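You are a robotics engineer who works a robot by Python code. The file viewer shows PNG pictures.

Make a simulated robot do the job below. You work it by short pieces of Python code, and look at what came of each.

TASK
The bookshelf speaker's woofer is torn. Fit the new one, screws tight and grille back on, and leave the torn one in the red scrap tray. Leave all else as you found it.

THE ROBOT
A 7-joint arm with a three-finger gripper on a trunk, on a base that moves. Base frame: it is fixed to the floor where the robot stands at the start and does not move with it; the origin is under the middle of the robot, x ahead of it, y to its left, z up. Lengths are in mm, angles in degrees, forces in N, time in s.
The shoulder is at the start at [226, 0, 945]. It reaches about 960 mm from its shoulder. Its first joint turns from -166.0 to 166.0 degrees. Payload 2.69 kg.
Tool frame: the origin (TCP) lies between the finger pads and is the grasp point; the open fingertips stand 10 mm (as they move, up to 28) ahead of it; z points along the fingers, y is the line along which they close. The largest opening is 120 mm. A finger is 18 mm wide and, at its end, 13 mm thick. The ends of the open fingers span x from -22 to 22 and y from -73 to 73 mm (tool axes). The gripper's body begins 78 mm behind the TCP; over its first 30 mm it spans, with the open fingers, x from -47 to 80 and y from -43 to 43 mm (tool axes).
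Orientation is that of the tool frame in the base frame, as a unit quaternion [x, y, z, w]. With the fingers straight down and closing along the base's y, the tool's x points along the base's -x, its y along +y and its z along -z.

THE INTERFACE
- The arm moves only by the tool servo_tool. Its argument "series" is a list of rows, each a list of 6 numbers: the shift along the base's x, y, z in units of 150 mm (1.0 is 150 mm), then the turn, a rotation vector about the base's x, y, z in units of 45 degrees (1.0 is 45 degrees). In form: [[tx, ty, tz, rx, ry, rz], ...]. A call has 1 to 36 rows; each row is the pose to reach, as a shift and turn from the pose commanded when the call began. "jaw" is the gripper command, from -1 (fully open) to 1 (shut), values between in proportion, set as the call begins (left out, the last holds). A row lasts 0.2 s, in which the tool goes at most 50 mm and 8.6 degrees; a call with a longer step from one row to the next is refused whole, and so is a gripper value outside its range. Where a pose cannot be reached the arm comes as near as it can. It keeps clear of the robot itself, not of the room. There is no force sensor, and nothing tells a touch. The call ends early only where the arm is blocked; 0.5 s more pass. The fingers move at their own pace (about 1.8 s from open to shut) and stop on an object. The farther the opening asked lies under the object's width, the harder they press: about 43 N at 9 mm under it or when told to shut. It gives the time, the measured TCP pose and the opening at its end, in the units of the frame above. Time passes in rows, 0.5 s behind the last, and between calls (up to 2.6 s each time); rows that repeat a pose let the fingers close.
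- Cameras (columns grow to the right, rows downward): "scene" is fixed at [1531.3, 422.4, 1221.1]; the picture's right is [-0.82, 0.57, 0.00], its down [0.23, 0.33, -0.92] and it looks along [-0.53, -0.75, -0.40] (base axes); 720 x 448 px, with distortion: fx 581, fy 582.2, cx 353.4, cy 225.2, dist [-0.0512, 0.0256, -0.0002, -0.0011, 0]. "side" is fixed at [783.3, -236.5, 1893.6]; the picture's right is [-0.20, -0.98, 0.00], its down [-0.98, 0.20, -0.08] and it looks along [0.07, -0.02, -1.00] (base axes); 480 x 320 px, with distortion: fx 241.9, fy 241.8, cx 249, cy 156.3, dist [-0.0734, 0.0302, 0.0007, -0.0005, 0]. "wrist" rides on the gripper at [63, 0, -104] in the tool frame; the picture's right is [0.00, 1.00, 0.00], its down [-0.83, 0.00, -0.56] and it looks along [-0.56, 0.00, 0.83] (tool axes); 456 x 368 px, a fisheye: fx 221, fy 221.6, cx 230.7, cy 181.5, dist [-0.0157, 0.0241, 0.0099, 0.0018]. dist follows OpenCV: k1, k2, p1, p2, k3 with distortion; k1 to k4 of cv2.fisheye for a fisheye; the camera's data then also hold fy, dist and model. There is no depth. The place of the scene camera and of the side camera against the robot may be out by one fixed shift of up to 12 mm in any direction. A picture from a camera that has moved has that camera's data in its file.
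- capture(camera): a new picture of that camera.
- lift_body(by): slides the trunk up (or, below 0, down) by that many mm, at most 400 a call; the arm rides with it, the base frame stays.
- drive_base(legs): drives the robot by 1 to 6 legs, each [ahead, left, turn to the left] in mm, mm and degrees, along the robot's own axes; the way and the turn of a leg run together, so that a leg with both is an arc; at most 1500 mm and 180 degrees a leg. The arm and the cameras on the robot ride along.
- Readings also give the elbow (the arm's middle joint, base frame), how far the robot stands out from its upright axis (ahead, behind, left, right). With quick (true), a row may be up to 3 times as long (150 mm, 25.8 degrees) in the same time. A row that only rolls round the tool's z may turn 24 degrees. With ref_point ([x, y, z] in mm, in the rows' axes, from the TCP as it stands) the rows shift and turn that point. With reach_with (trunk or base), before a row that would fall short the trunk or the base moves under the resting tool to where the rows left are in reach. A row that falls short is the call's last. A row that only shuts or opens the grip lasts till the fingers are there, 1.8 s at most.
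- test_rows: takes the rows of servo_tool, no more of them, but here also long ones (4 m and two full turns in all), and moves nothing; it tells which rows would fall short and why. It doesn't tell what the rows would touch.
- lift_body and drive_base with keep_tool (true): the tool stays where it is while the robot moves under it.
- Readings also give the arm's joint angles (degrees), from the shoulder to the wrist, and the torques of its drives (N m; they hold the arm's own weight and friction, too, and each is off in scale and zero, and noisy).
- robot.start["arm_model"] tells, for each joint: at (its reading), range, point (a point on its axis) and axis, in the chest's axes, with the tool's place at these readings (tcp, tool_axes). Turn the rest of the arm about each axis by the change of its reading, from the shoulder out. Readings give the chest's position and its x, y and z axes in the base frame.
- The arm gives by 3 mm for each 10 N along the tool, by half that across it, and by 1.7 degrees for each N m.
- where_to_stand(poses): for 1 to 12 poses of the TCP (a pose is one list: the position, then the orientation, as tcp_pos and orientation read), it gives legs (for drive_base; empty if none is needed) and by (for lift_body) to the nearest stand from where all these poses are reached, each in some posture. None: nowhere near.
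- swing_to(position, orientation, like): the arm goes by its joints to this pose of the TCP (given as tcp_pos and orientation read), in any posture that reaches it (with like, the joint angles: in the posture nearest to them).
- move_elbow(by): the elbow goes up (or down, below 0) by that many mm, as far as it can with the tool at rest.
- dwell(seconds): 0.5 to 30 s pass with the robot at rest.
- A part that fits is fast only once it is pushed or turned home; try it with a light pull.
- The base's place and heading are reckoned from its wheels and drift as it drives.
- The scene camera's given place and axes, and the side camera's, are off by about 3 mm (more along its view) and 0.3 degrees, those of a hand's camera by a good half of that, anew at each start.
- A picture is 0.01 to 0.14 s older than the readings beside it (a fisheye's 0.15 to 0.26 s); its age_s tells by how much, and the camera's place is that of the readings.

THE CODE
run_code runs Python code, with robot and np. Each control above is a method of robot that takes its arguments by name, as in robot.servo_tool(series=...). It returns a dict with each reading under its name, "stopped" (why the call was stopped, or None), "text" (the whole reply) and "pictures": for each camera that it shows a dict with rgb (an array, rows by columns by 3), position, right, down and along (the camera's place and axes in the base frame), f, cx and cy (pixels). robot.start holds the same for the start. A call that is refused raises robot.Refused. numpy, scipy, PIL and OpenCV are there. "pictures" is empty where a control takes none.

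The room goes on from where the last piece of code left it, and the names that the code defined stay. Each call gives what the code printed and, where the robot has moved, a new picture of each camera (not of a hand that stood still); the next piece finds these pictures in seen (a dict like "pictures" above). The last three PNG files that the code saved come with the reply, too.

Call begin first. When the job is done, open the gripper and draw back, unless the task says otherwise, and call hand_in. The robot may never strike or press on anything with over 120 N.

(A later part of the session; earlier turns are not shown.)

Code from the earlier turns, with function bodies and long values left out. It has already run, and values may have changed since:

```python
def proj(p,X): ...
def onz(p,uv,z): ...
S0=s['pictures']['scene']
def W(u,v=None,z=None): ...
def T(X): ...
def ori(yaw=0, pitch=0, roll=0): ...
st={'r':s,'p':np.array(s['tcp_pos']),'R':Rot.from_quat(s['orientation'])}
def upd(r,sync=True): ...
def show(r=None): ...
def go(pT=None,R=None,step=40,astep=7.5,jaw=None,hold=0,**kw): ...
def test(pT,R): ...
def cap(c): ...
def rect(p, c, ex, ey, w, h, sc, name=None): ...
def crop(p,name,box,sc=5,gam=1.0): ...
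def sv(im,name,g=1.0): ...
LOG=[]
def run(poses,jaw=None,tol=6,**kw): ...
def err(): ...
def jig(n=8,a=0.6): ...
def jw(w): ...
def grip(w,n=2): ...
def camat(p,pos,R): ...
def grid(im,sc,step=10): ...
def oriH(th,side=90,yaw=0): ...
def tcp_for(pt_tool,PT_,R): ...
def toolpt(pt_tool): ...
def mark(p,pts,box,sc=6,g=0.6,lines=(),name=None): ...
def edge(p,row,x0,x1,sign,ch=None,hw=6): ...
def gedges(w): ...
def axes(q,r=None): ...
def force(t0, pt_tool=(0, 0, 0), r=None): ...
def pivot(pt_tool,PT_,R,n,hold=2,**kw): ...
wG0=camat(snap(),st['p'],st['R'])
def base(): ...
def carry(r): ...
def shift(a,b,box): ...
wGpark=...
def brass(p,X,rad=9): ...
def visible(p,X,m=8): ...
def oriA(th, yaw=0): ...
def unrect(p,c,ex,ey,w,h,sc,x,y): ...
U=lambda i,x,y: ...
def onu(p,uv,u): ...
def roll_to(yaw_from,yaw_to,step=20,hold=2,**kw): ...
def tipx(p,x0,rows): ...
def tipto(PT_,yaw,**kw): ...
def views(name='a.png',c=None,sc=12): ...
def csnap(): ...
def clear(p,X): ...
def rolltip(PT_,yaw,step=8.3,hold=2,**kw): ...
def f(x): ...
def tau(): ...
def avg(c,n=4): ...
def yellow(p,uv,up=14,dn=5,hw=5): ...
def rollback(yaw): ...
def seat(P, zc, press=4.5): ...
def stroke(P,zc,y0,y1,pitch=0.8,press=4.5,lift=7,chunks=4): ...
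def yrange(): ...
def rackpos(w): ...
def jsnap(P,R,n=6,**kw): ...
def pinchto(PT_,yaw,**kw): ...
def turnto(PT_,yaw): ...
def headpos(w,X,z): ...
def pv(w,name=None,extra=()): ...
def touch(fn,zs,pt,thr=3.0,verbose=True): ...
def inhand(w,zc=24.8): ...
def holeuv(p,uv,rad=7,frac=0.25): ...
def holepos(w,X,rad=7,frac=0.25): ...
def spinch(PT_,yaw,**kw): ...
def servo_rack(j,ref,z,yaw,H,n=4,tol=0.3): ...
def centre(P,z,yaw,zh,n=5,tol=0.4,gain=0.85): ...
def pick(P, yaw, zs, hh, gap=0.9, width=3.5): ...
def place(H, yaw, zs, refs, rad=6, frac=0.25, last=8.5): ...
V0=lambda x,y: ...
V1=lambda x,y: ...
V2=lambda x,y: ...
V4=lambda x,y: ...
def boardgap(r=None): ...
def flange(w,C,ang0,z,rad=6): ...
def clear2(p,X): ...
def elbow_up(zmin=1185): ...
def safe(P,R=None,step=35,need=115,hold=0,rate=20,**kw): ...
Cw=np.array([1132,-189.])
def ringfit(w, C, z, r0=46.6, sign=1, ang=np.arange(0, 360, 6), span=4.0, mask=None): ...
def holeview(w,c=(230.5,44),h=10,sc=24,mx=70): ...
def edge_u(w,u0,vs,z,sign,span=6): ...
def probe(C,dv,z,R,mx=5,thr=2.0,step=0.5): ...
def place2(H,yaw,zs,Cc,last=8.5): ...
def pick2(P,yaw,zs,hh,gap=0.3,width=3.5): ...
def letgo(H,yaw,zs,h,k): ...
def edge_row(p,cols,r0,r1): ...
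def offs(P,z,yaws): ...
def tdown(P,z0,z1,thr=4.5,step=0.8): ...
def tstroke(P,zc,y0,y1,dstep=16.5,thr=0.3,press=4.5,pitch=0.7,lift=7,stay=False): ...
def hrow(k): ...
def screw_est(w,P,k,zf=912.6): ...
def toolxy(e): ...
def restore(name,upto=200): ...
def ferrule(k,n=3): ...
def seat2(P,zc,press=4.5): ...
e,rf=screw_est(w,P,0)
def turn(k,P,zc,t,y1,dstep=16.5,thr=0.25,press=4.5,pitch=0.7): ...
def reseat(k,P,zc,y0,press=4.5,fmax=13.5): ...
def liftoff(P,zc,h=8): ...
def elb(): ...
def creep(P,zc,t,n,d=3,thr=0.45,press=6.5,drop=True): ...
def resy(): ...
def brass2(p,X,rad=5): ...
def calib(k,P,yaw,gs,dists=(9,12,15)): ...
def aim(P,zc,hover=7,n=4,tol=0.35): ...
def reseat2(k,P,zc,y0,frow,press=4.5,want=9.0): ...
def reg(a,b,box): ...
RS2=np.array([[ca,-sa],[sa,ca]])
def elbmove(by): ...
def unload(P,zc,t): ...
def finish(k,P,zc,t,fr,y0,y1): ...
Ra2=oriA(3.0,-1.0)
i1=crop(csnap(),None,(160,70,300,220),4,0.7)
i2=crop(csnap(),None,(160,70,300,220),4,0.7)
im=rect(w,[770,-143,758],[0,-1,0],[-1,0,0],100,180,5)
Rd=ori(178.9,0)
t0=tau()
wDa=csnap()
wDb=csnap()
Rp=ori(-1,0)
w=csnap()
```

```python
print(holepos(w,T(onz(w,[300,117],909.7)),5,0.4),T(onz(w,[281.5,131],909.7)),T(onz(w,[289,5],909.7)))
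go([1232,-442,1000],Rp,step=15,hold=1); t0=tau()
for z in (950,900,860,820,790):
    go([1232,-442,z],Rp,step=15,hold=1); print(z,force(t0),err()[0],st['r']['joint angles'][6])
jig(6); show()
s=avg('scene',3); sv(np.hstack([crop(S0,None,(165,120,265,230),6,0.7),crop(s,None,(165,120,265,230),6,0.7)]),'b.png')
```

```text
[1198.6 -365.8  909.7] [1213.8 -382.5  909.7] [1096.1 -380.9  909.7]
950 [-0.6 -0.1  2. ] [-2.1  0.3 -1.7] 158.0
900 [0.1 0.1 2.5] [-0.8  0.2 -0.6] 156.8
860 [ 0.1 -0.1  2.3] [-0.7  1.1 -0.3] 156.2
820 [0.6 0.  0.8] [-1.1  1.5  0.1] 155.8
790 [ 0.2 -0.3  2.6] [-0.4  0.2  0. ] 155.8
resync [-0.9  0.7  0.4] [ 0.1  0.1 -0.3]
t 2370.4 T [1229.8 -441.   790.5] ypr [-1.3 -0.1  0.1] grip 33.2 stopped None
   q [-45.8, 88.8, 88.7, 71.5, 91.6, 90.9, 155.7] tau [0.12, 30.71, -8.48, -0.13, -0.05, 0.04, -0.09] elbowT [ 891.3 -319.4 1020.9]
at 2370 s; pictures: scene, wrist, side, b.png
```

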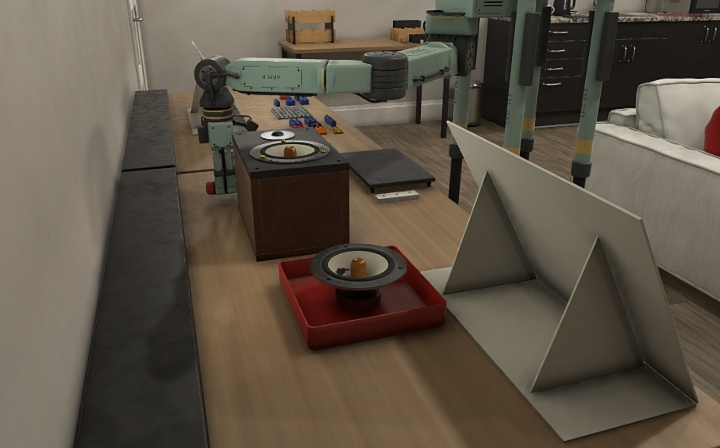

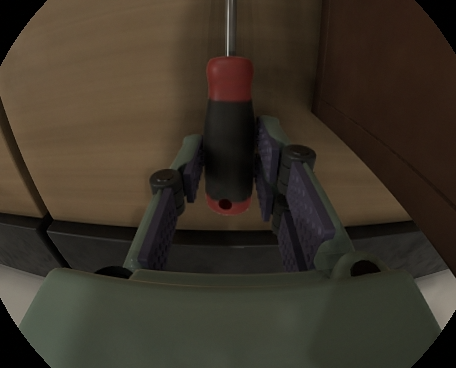

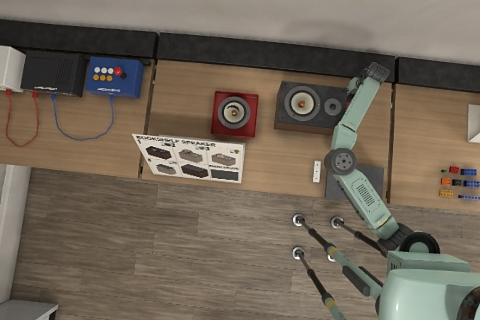

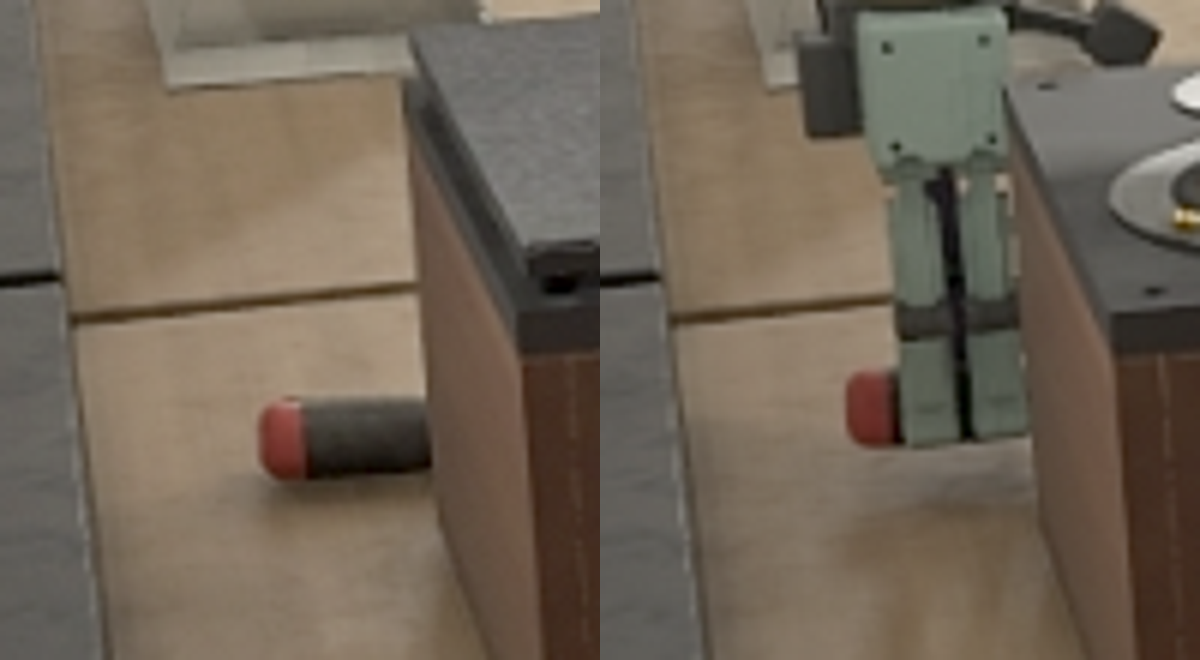

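```python
go([1227,-441,783],Rp,step=5,hold=2); go([1227,-441,781],Rp,hold=2); t0=tau()
for z in np.arange(779,771,-1.0):
    go([1227,-441,z],Rp,hold=2); F=force(t0,(0,0,20)); print(z,F,err()[0])
    if F[2]<-2.5: break
go([1227,-441,z+0.5],Rp,hold=1); grip(48,6); show()
go([1227,-441,800],Rp,step=6,hold=1); go([1227,-443,900],Rp,step=20); go([1200,-443,990],Rp,step=25,hold=1)
s=avg('scene',3); sv(np.hstack([crop(S0,None,(165,150,265,230),6,0.7),crop(s,None,(165,150,265,230),6,0.7)]),'b.png')
```

```text
779.0 [-0.1 -0.  -0.7] [-0.6  1.  -0.3]
778.0 [0.2 0.  0.3] [ 0.5  0.2 -0.6]
777.0 [ 0.5 -0.1 -0.6] [0.5 0.2 0.2]
776.0 [ 0.4 -0.1 -0.4] [-0.4  1.   0.3]
775.0 [-0.2  0.1 -2.4] [-0.3  1.   0.8]
774.0 [-0.4 -1.5 -6.3] [-0.3  0.8  1.8]
t 2378.6 T [1225.7 -441.9  774.5] ypr [-0.6  0.2  0. ] grip 48.5 stopped None
   q [-46.6, 87.5, 89.7, 73.0, 92.6, 89.3, 154.5] tau [0.3, 30.74, -8.28, -0.18, 0.02, 0.08, -0.04] elbowT [ 887.4 -313.7 1013.8]
at 2383 s; pictures: scene, wrist, side, b.png
```

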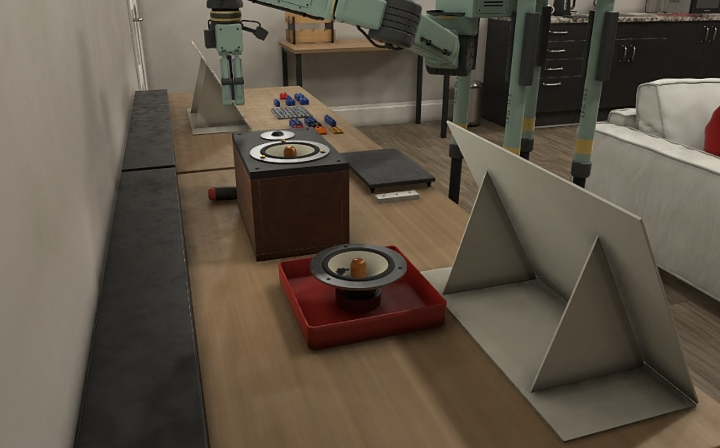

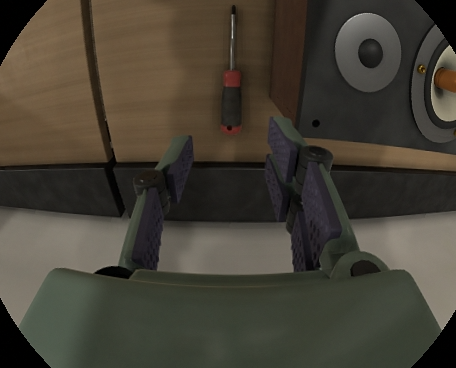

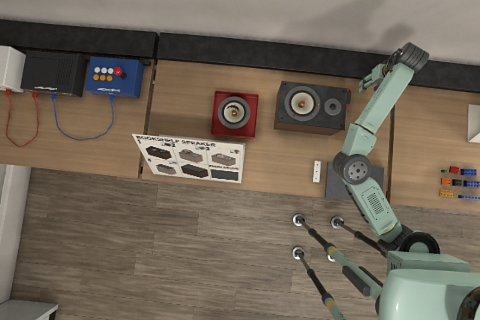

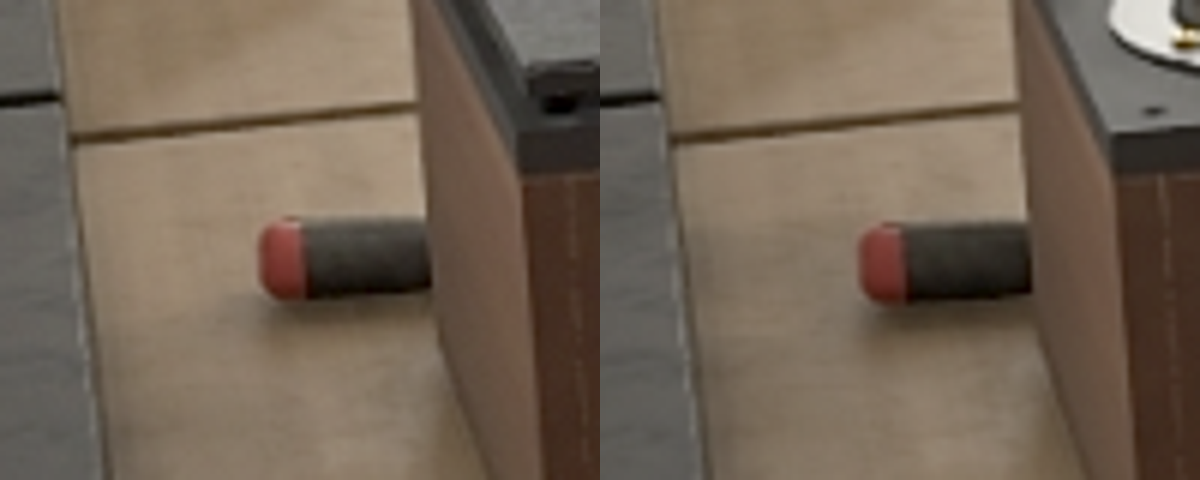

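```python
Rs=ori(0,0)
print(test([1165,-236,1010],Rs))
go([1165,-300,1010],Rs,step=25,jaw=jw(110)); 
wS=jsnap([1165,-236,1010],Rs); wS=dict(wS,rgb=avg('wrist',5)['rgb']); show(); print(boardgap())
rf=ringfit(wS,[1130,-191],912.6,span=6); print(rf); Cw=rf[0][:2]
G4REL=np.array([RS2@x for x in ([73,79],[-73,79],[-73,-170],[73,-170])])
for g in G4REL: print(proj(wS,W([*(Cw+g),909.7])))
im=rect(wS,[1130,-236,909.7],[0,1,0],[1,0,0],320,220,4); sv(grid(im,4,20),'a.png',0.6)
```

```text
would fall short: row 3 (row 3: joint 6, 7 at its end (1 is at the shoulder); short by 48.0 mm and 0.0 degrees; another posture of the arm reaches the last pose; with reach_with the robot looks for a place from which the rows are in reach)
NOTE ['out of reach, approached as far as the arm can: row 1 (row 1: joint 6, 7 at its end (1 is at the shoulder); short by 12.0 mm and 0.0 degrees)']
t 2385.5 T [1164.  -279.4 1009.4] ypr [ 0.4  0.  -0.1] grip 109.7 stopped None
   q [-56.8, 97.8, 65.6, 63.3, 93.8, 115.2, 172.4] tau [0.49, 32.02, -6.15, 0.59, -0.07, 0.06, -0.08] elbowT [ 835.9 -271.1 1093.5]
Traceback (most recent call last):
  File "code179", line 5, in <module>
    wS=jsnap([1165,-236,1010],Rs); wS=dict(wS,rgb=avg('wrist',5)['rgb']); show(); print(boardgap())
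  File "code75", line 4, in jsnap
    go(P,R,hold=2,**kw); p0=st['p'].copy(); E=[]
    ~~^^^^^^^^^^^^^^^^^
  File "code3", line 49, in go
    return run(poses,jaw,**kw)
  File "code13", line 19, in run
    show(r); raise RuntimeError('OFF by %s mm %s deg'%(T(ev),T(er)))
             ^^^^^^^^^^^^^^^^^^^^^^^^^^^^^^^^^^^^^^^^^^^^^^^^^^^^^^^
RuntimeError: OFF by [ -1.  -43.4  -0.6] mm [-0.1 -0.   0.4] deg
at 2385 s; pictures: scene, wrist, side
```

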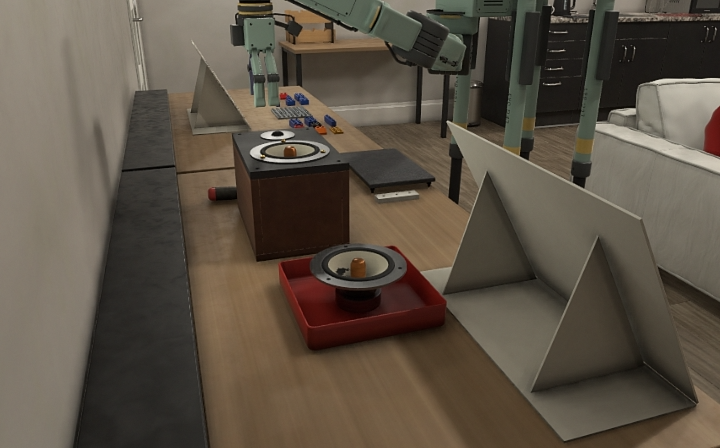

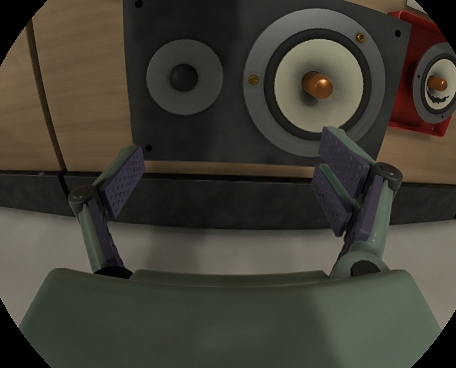

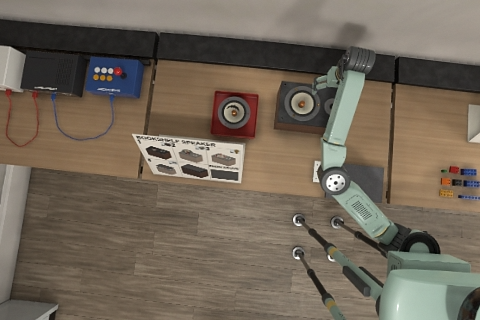

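```python
upd(st['r']); LOG.clear()
go([1130,-300,1010],ori(60,0),step=25); elbmove(80); 
Rs=ori(178.5,0); go([1105,-300,1010],Rs,astep=8); print(test([1105,-236,1010],Rs)); 
wS=jsnap([1105,-236,1010],Rs); wS=dict(wS,rgb=avg('wrist',5)['rgb']); show(); print(boardgap())
rf=ringfit(wS,[1130,-191],912.6,span=6); print(rf); Cw=rf[0][:2]
G4REL=np.array([RS2@x for x in ([73,79],[-73,79],[-73,-170],[73,-170])])
for g in G4REL: print(proj(wS,W([*(Cw+g),909.7])))
im=rect(wS,[1130,-236,909.7],[0,-1,0],[-1,0,0],320,220,4); sv(grid(im,4,20),'a.png',0.6)
```

```text
elbow 80 tool moved [ 0.4 -0.3 -0.2]
every row is in reach
t 2396.0 T [1106.  -237.7 1009.5] ypr [178.6   0.2  -0.1] grip 109.7 stopped None
   q [-71.4, 112.9, 86.4, 72.2, 69.1, 100.2, -1.6] tau [0.69, 28.14, -7.34, -3.59, -0.14, 0.06, -0.05] elbowT [ 752.1 -250.2 1171.1]
[370, 342, 329]
(array([1130.2, -193.4,   46.4]), 60, np.float64(0.12))
[100.3  29.8]
[123.3 161.9]
[338.6 162.9]
[363.1  31.5]
at 2396 s; pictures: scene, wrist, side, a.png
```

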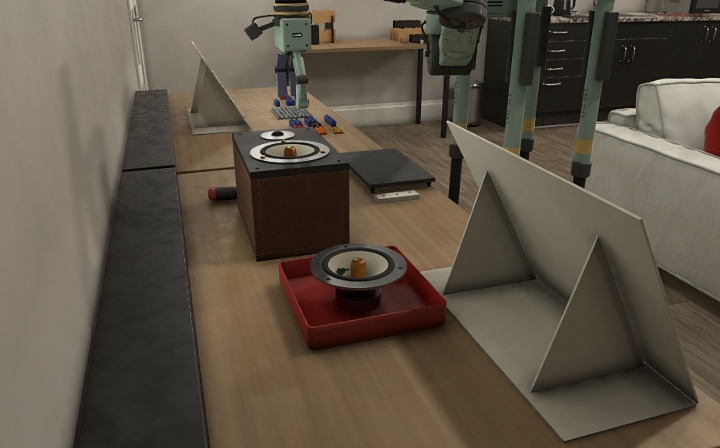

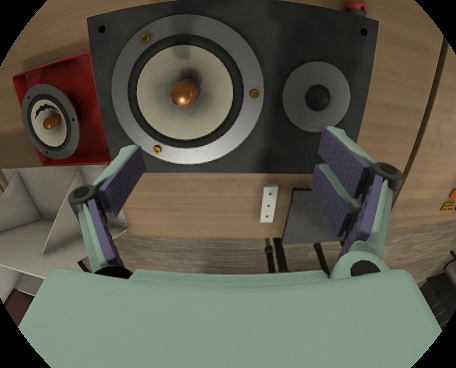

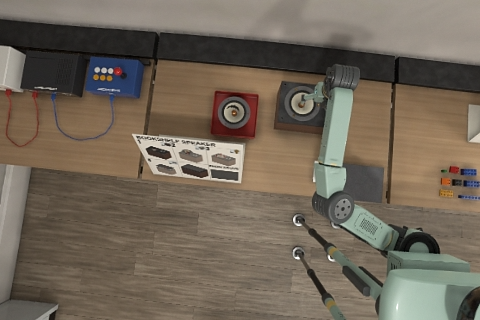

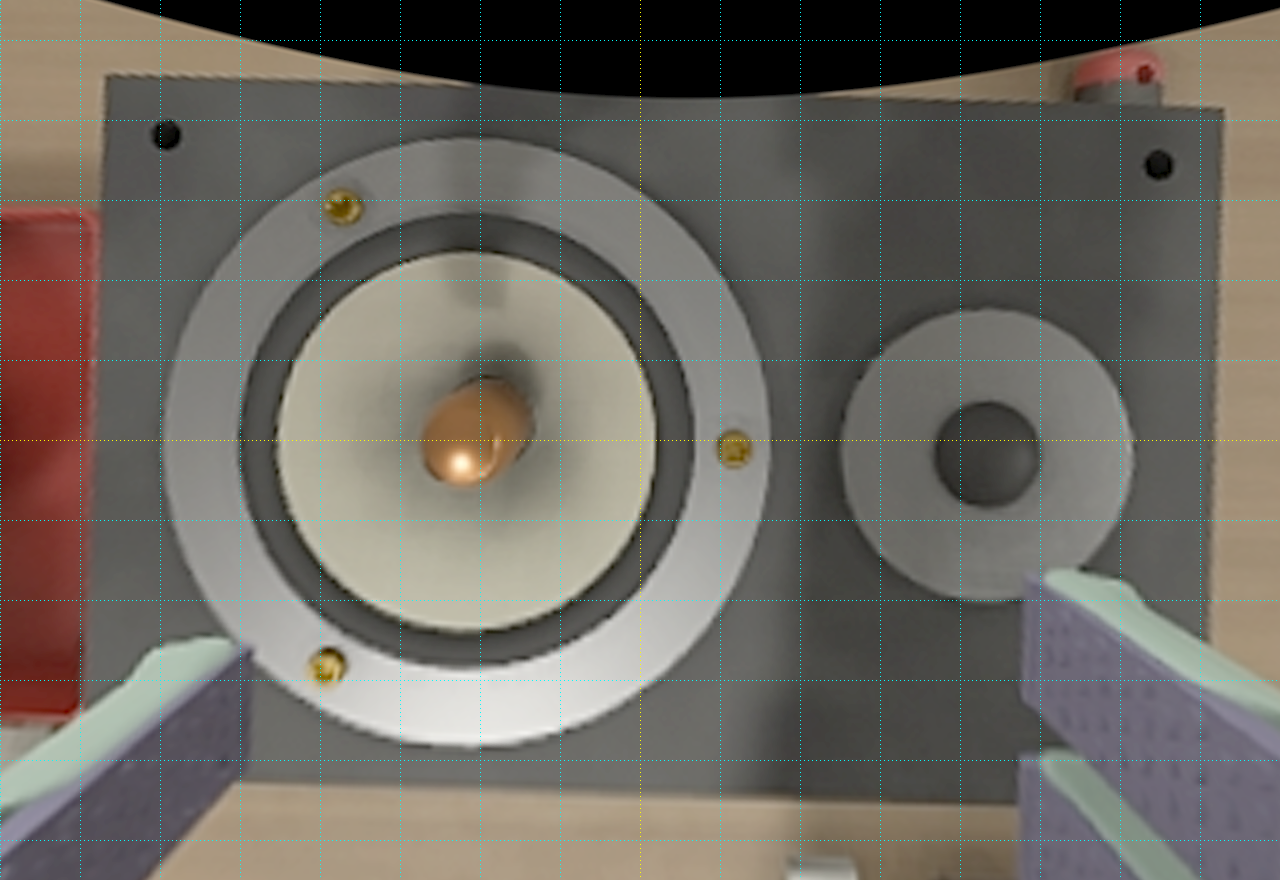

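```python
grip(20,8)
wS=jsnap([1105,-238,1010],Rs); wS=dict(wS,rgb=avg('wrist',5)['rgb'])
rf=ringfit(wS,[1130,-193],912.6,span=6); print(rf); Cw=rf[0][:2]
HG=np.array([holepos(wS,np.array([*(Cw+g),909.7]),7,0.4) for g in G4REL]); print(HG,HG.mean(0))
print('left',HG[0]-HG[1],'right',HG[3]-HG[2],'far',HG[0]-HG[3],'near',HG[1]-HG[2])
print(np.degrees(np.arctan2(-(HG[0]-HG[3])[0],(HG[0]-HG[3])[1])),np.degrees(np.arctan2(-(HG[1]-HG[2])[0],(HG[1]-HG[2])[1])),np.degrees(np.arctan2((HG[0]-HG[1])[1],(HG[0]-HG[1])[0])))
sv(np.hstack([rect(wS,h,[0,-1,0],[-1,0,0],30,30,12) for h in HG]),'a.png',0.5)
sv(np.hstack([wG0['rgb'],wGpark['rgb']]),'b.png',0.7)
for p_ in (wG0,wGpark): print(T(p_['cmd'][0]),p_['q'])
```

```text
(array([1130.4, -192.4,   46.4]), 57, np.float64(0.11))
[[1206.4 -116.9  909.7]
 [1060.4 -111.9  909.7]
 [1052.8 -359.3  909.7]
 [1198.9 -364.3  909.7]] [1129.6 -238.1  909.7]
left [145.9  -5.    0. ] right [146.1  -5.    0. ] far [  7.5 247.5   0. ] near [  7.7 247.4   0. ]
-1.7281857554718305 -1.7765430052130098 -1.9552286673506225
[1040.4 -238.5  983. ] [-96.2, 58.5, 78.9, 125.0, 151.4, 32.1, 55.1]
[ 670. -500.  765.] [-125.8, 24.5, 87.4, 141.1, 128.5, 46.9, 100.0]
at 2403 s; pictures: scene, wrist, side, a.png, b.png
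```

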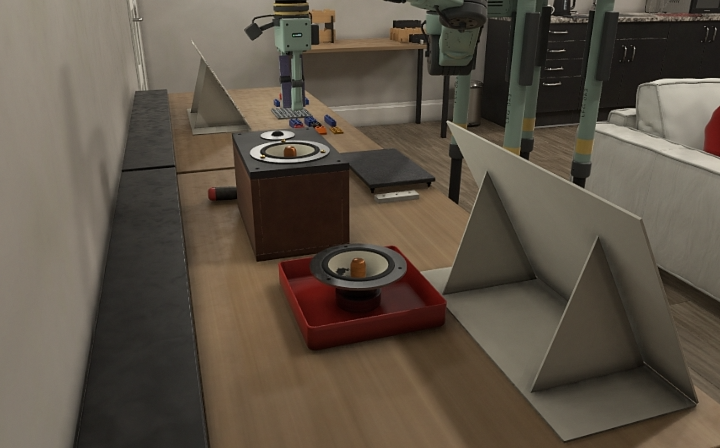

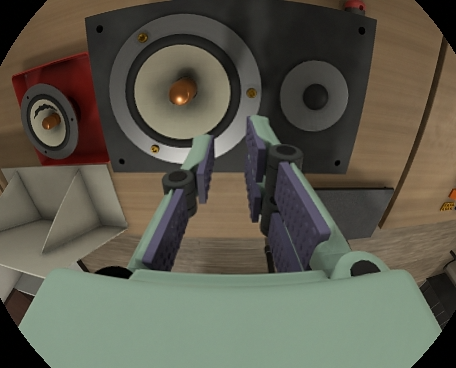

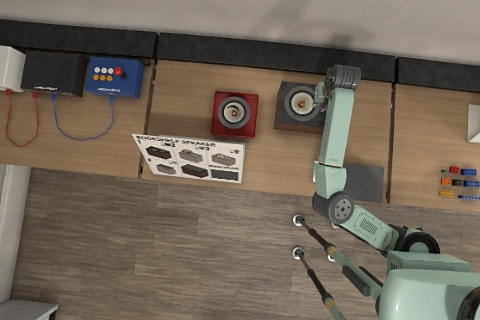

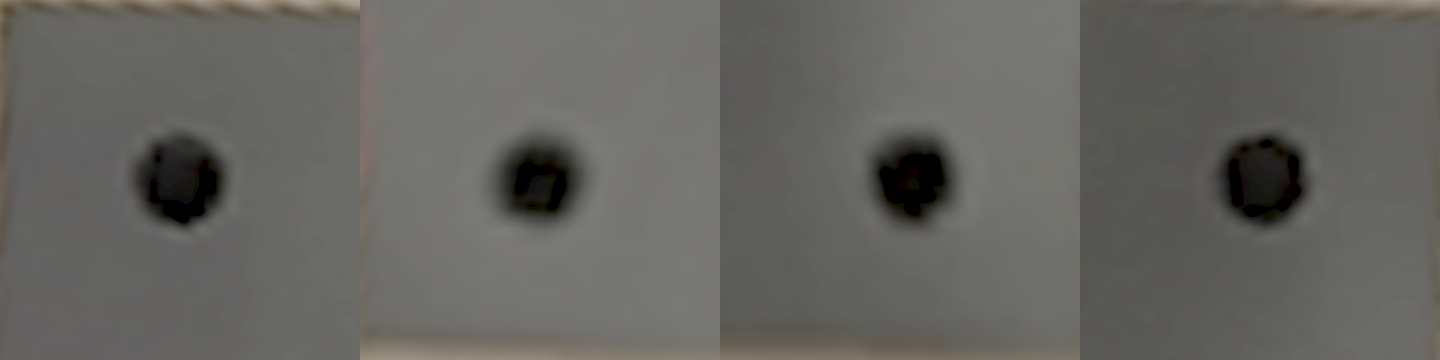

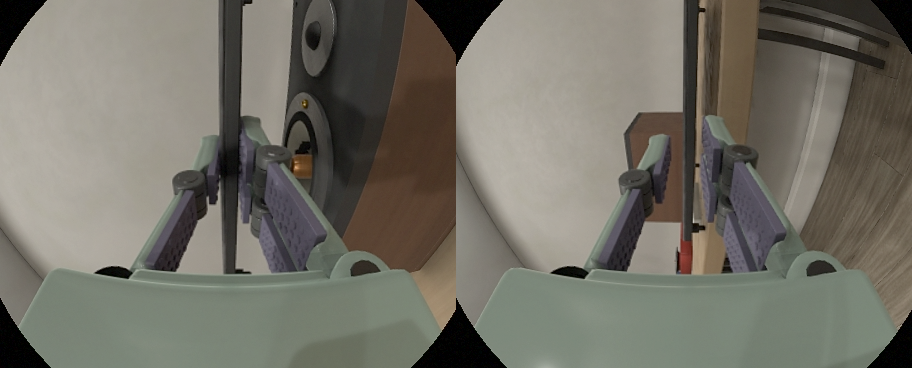

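```python
HG0=HG.copy(); Cw0=Cw.copy()
go([1150,-330,1010],Rs,step=25)
carry(robot.drive_base(legs=[[-385,-160,0]])); 
carry(robot.lift_body(by=-150))
print(test([780,-498,880],Rs))
wP=jsnap([780,-498,880],Rs); wP=dict(wP,rgb=avg('wrist',4)['rgb']); show()
im=rect(wP,[820,-498,766],[0,-1,0],[-1,0,0],320,220,4); sv(grid(im,4,20),'a.png',0.6)
```

```text
t 2407.1 T [ 754.6 -496.1 1010. ] ypr [178.2   0.1  -0.1] grip 19.9 stopped None
   q [-61.9, 113.6, 87.2, 73.4, 67.9, 99.3, -12.1] tau [0.34, 27.77, -7.45, -3.82, -0.08, 0.03, -0.07] elbowT [ 405.8 -443.5 1173.2]
base [  -5.9 -718. ] -17.1 chest z 1029.7 [-606.0, 7.0]
t 2409.6 T [ 756.4 -495.2  858.9] ypr [178.2   0.1  -0.1] grip 19.9 stopped None
   q [-61.9, 113.8, 87.3, 73.3, 67.8, 99.2, -12.0] tau [-0.07, 26.91, -7.08, -3.61, -0.02, -0.07, -0.09] elbowT [ 405.3 -444.7 1026.6]
base [  -6.4 -718.1] -17.1 chest z 879.4 [-456.0, 157.0]
every row is in reach
t 2413.9 T [ 779.5 -497.2  879.9] ypr [178.5   0.3  -0.2] grip 19.9 stopped None
   q [-56.1, 114.6, 88.4, 64.2, 68.2, 102.0, -9.0] tau [0.64, 28.45, -7.03, -3.98, -0.1, 0.08, -0.04] elbowT [ 429.9 -464.6 1031.7]
at 2414 s; pictures: scene, wrist, side, a.png
```

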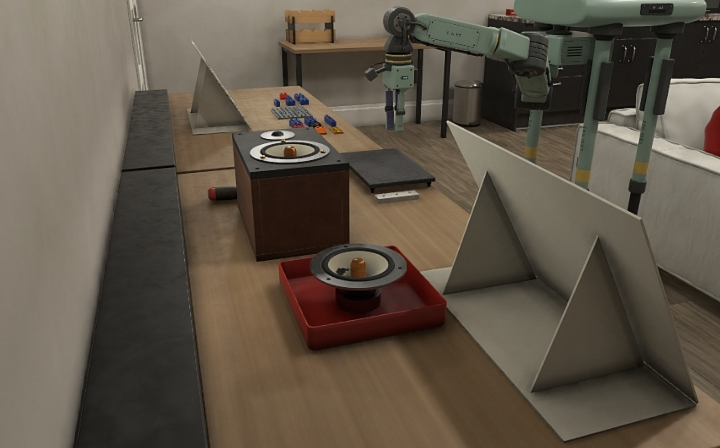

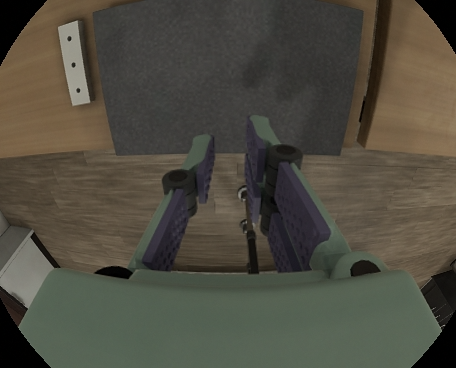

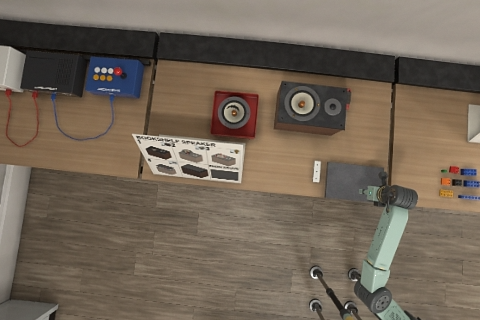

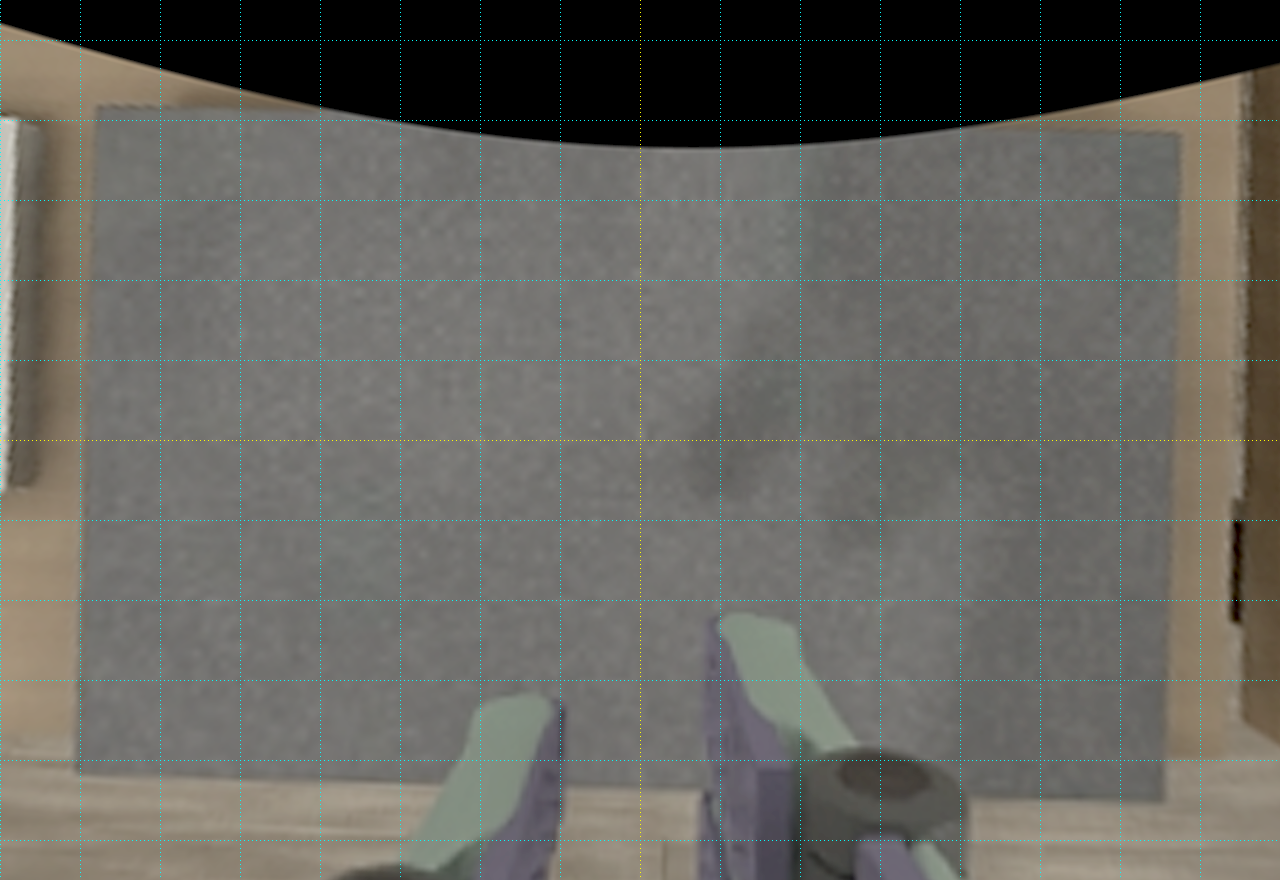

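```python
GY=-1.55
go([740,-493,880],oriH(90,90,GY),astep=8); show()
carry(robot.lift_body(by=-25))
print(test([700,-492,850],oriH(45,90,GY))); go([700,-492,850],oriH(45,90,GY),step=25); show()
RG=oriH(0,90,GY)
print(test([685,-491.6,800],RG))
```

```text
t 2416.8 T [ 740.9 -492.8  880.3] ypr [88.7  0.2  0. ] grip 19.9 stopped None
   q [-63.3, 109.7, 78.2, 74.8, 73.6, 105.9, 75.7] tau [0.61, 27.17, -7.64, -3.07, -0.09, 0.26, -0.08] elbowT [ 398.  -431.2 1004.9]
t 2417.8 T [ 740.4 -492.5  855.8] ypr [88.8  0.2  0.1] grip 19.9 stopped None
   q [-63.3, 109.7, 78.2, 74.9, 73.6, 105.9, 75.5] tau [-0.1, 26.69, -7.22, -2.48, 0.0, 0.02, -0.07] elbowT [ 401.8 -432.3  983.3]
base [  -6.4 -718.1] -17.1 chest z 855.1 [-431.0, 182.0]
every row is in reach
t 2419.8 T [ 700.1 -492.2  848.2] ypr [ 88.4   0.4 -45.1] grip 19.9 stopped None
   q [-94.8, 92.7, 65.7, 120.2, 95.2, 68.8, 62.9] tau [0.39, 19.72, -8.92, -2.87, 0.38, -1.46, -0.03] elbowT [ 220.6 -356.2  884.8]
every row is in reach
at 2420 s; pictures: scene, wrist, side
```

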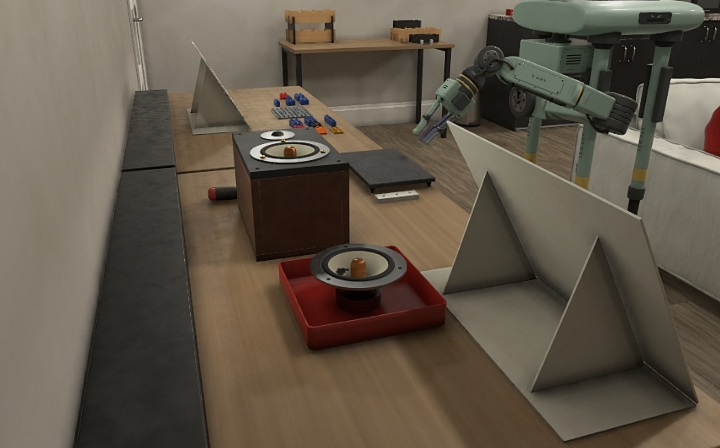

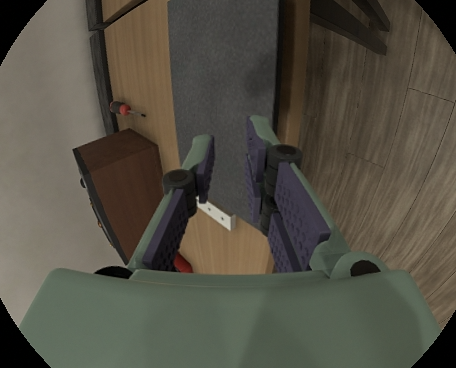

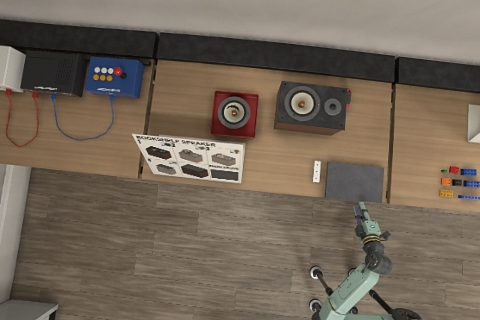

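```python
go([685,-491.6,800],RG,step=25); go([685,-491.6,764.6],RG,step=12,hold=2); jig(8); 
go([685,-491.6,764.6],RG,hold=2); show()
wA=camat(avg('wrist',6),st['p'],st['R'])
def sideview(w,u,vc=-493,zc=756,wd=340,h=60,sc=4.5): return rect(w,[u,vc,zc],[0,-1,0],[0,0,-1],wd,h,sc)
sv(np.vstack([grid(sideview(wA,u),4.5,10) for u in (733.3,744,890)]),'a.png',0.6)
sv(np.hstack([crop(wA,None,(215,0,265,90),8,0.6),crop(wA,None,(215,90,265,180),8,0.6),crop(wA,None,(215,180,265,270),8,0.6)]),'b.png')
```

```text
resync [-0.4  0.1 -1. ] [ 0.3 -0.1 -0.1]
t 2427.7 T [ 686.3 -490.7  764.1] ypr [ 88.2  -0.1 -89.9] grip 19.9 stopped None
   q [-118.4, 50.9, 91.9, 134.9, 139.7, 26.6, 72.9] tau [0.21, 11.74, -5.95, 4.92, 0.11, -2.3, -0.1] elbowT [ 116.  -455.   628.1]
at 2428 s; pictures: scene, wrist, side, a.png, b.png
```

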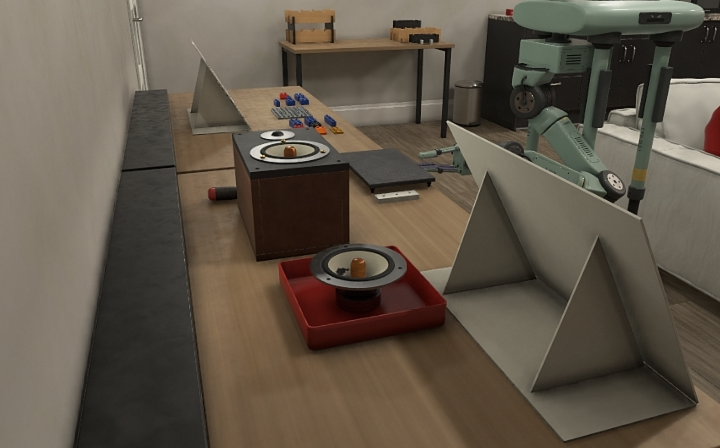

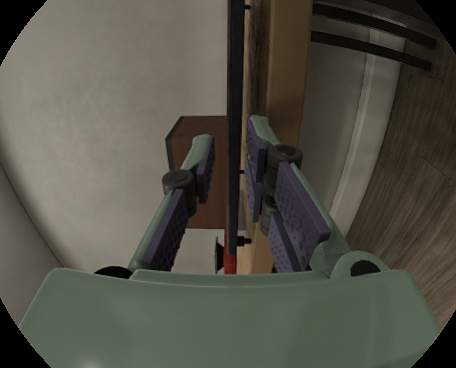

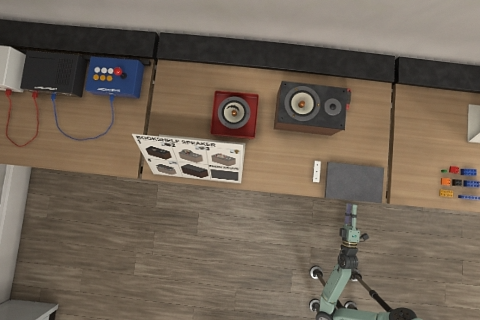

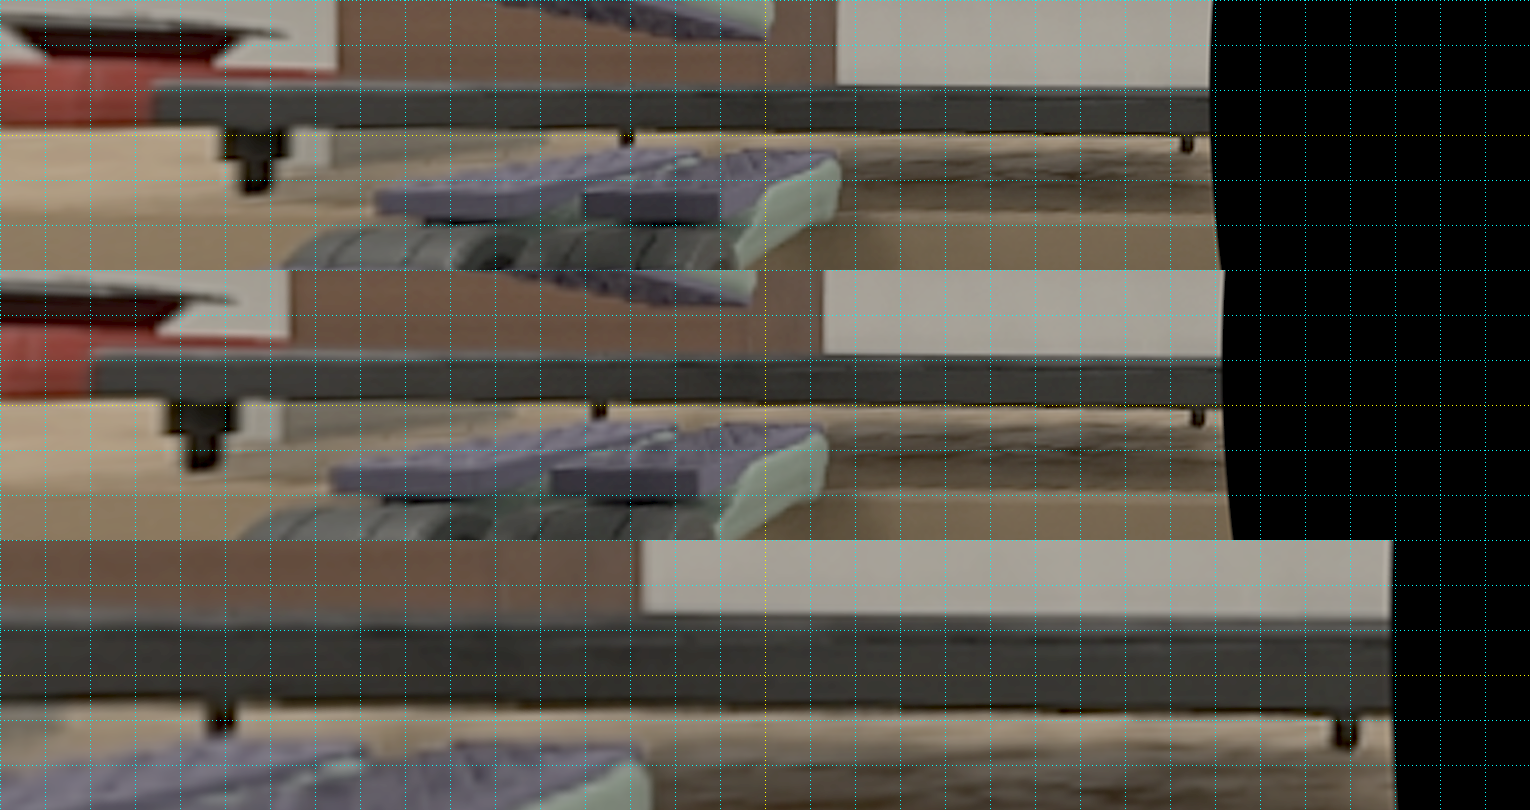

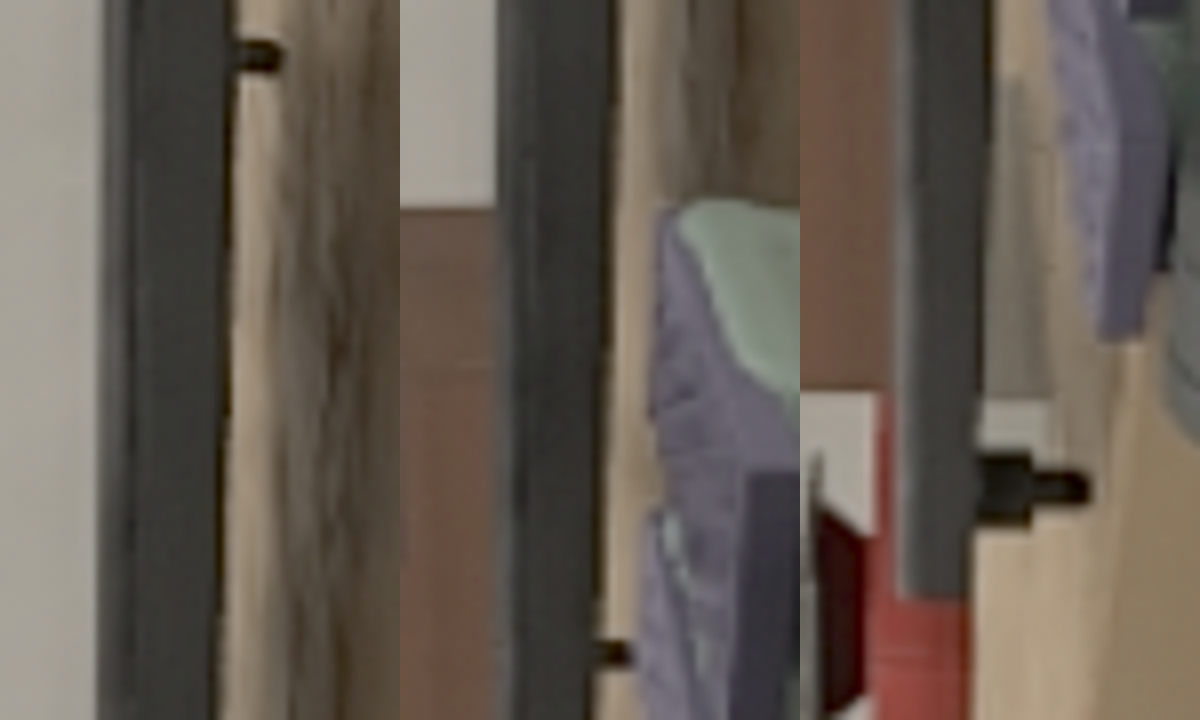

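```python
zg=765.8
def vline(u): return -492.9+(u-733.25)*np.tan(np.radians(GY))
go([698,vline(698),zg],RG,step=5,hold=2); t0=tau(); s_before=avg('scene',3)
for u in (703,706,709,712,716,720,725,731):
    go([u,vline(u),zg],RG,step=2,hold=2); F=force(t0,(0,10,25)); print(u,F,err()[0])
    if abs(F[0])>6 or abs(F[2])>8: break
wB=camat(avg('wrist',4),st['p'],st['R'])
sv(np.vstack([grid(sideview(wB,u),4.5,10) for u in (733.3,744,887.5)]),'a.png',0.6)
print(shift(s_before,avg('scene',3),(345,145,400,190)))
```

```text
703 [ 0.2  0.  -0.1] [ 0.1 -0.2  1.4]
706 [ 1.4  0.3 -0.1] [ 0.4 -1.3 -1.5]
709 [ 1.7 -0.  -0.3] [ 0.7 -0.3  1.1]
712 [0.7 0.3 0. ] [ 0.1  0.2 -0.4]
716 [1.  0.3 0.3] [ 0.6 -0.4 -0.2]
720 [2.  0.3 0.6] [ 0.8 -0.7  1. ]
725 [0.1 0.2 0. ] [-0.5 -1.1  0.1]
731 [ 1.4  0.5 -0.6] [-1.1 -0.   0.5]
([-1.159999966621399, 0.550000011920929], 0.877)
at 2437 s; pictures: scene, wrist, side, a.png
```

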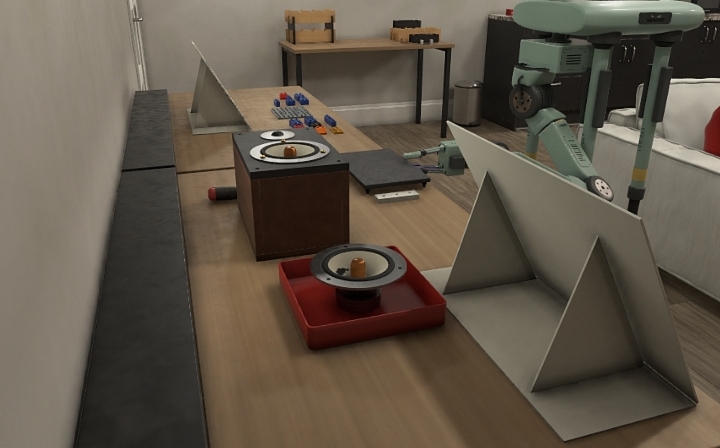

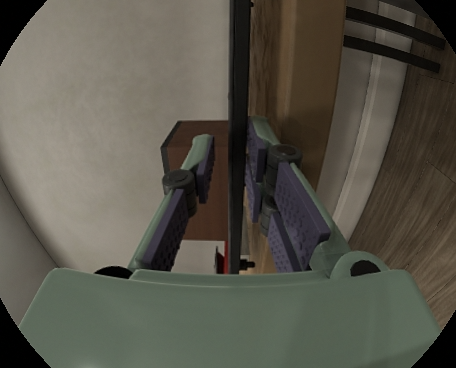

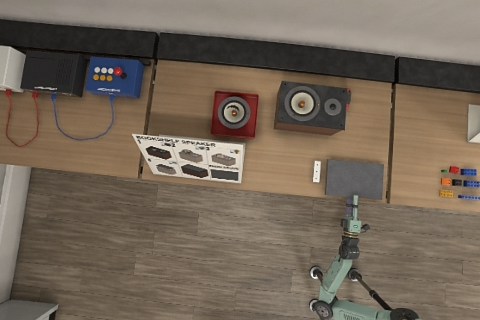

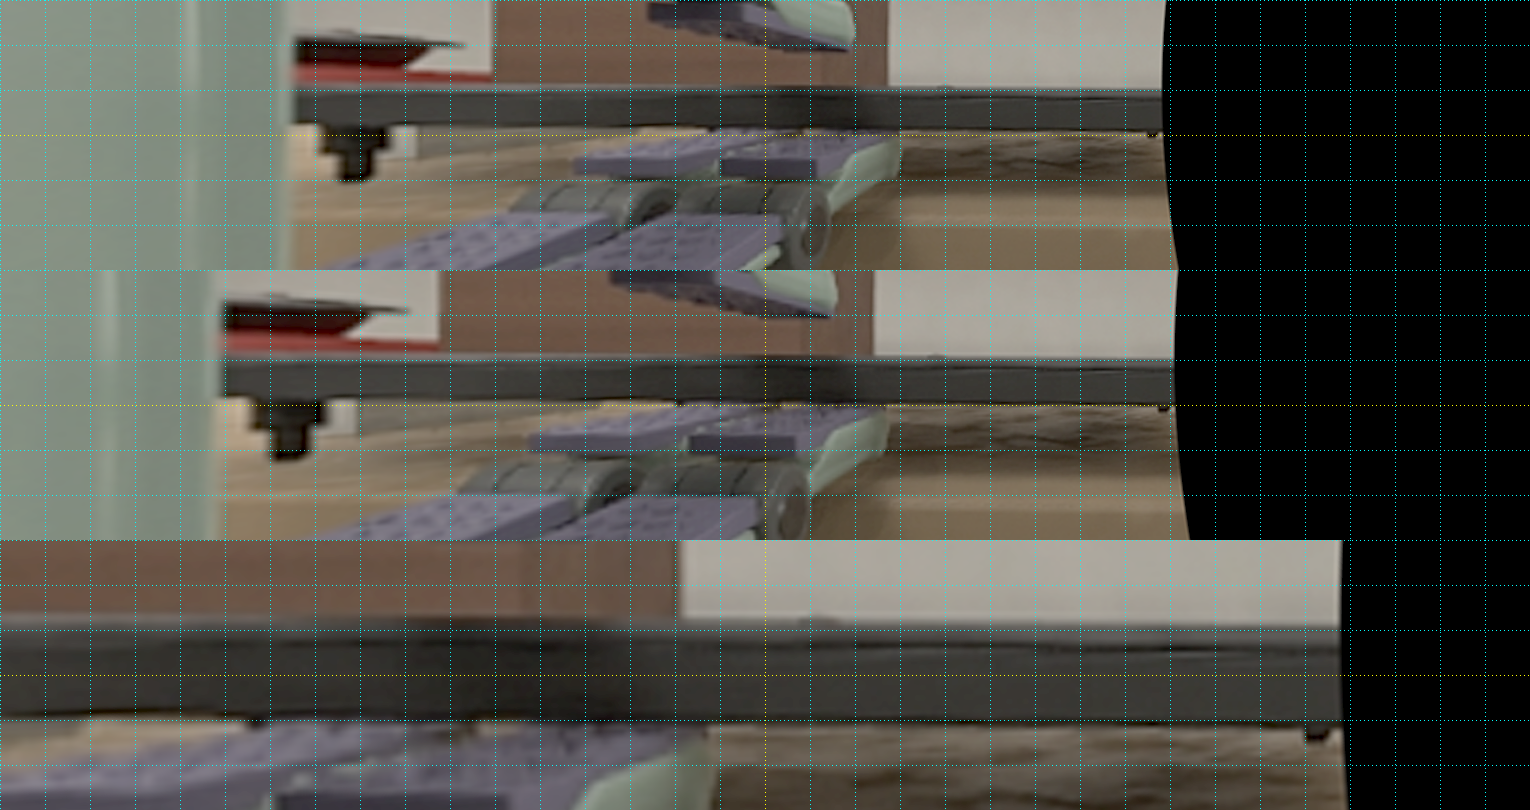

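```python
s1=avg('scene',4)
go([731,vline(731),zg-1.3],RG,step=1,hold=3); print(force(t0,(0,10,25)))
wC=camat(avg('wrist',5),st['p'],st['R']); s2=avg('scene',4)
for nm,w_ in (('A',wA),('B',wB),('C',wC)):
    pass
def darkc(p,box):
    x0,y0,x1,y1=box; g=p['rgb'][y0:y1,x0:x1].astype(float).mean(2); bg=np.percentile(g,75); ww=np.clip(0.6*bg-g,0,None); Y,X=np.mgrid[y0:y1,x0:x1]; return np.array([(ww*X).sum(),(ww*Y).sum()])/ww.sum()
print(darkc(s_before,(422,184,436,191)),darkc(s1,(416,184,430,191)),darkc(s2,(416,184,430,191)))
pa=darkc(s_before,(422,184,436,191)); pb=darkc(s2,(416,184,430,191)); print(T(onz(s2,pb,748))-T(onz(s2,pa,748)))
sv(np.vstack([crop(s_before,None,(340,130,470,205),8,0.7),crop(s2,None,(340,130,470,205),8,0.7)]),'b.png')
crop(wC,'a.png',(190,100,300,280),6,0.6)
```

```text
[ 1.9 -0.5 -3.1]
[426.3 185.3] [420.9 185.6] [420.9 185.6]
[13.5 -2.   0. ]
at 2438 s; pictures: scene, wrist, side, b.png, a.png
```

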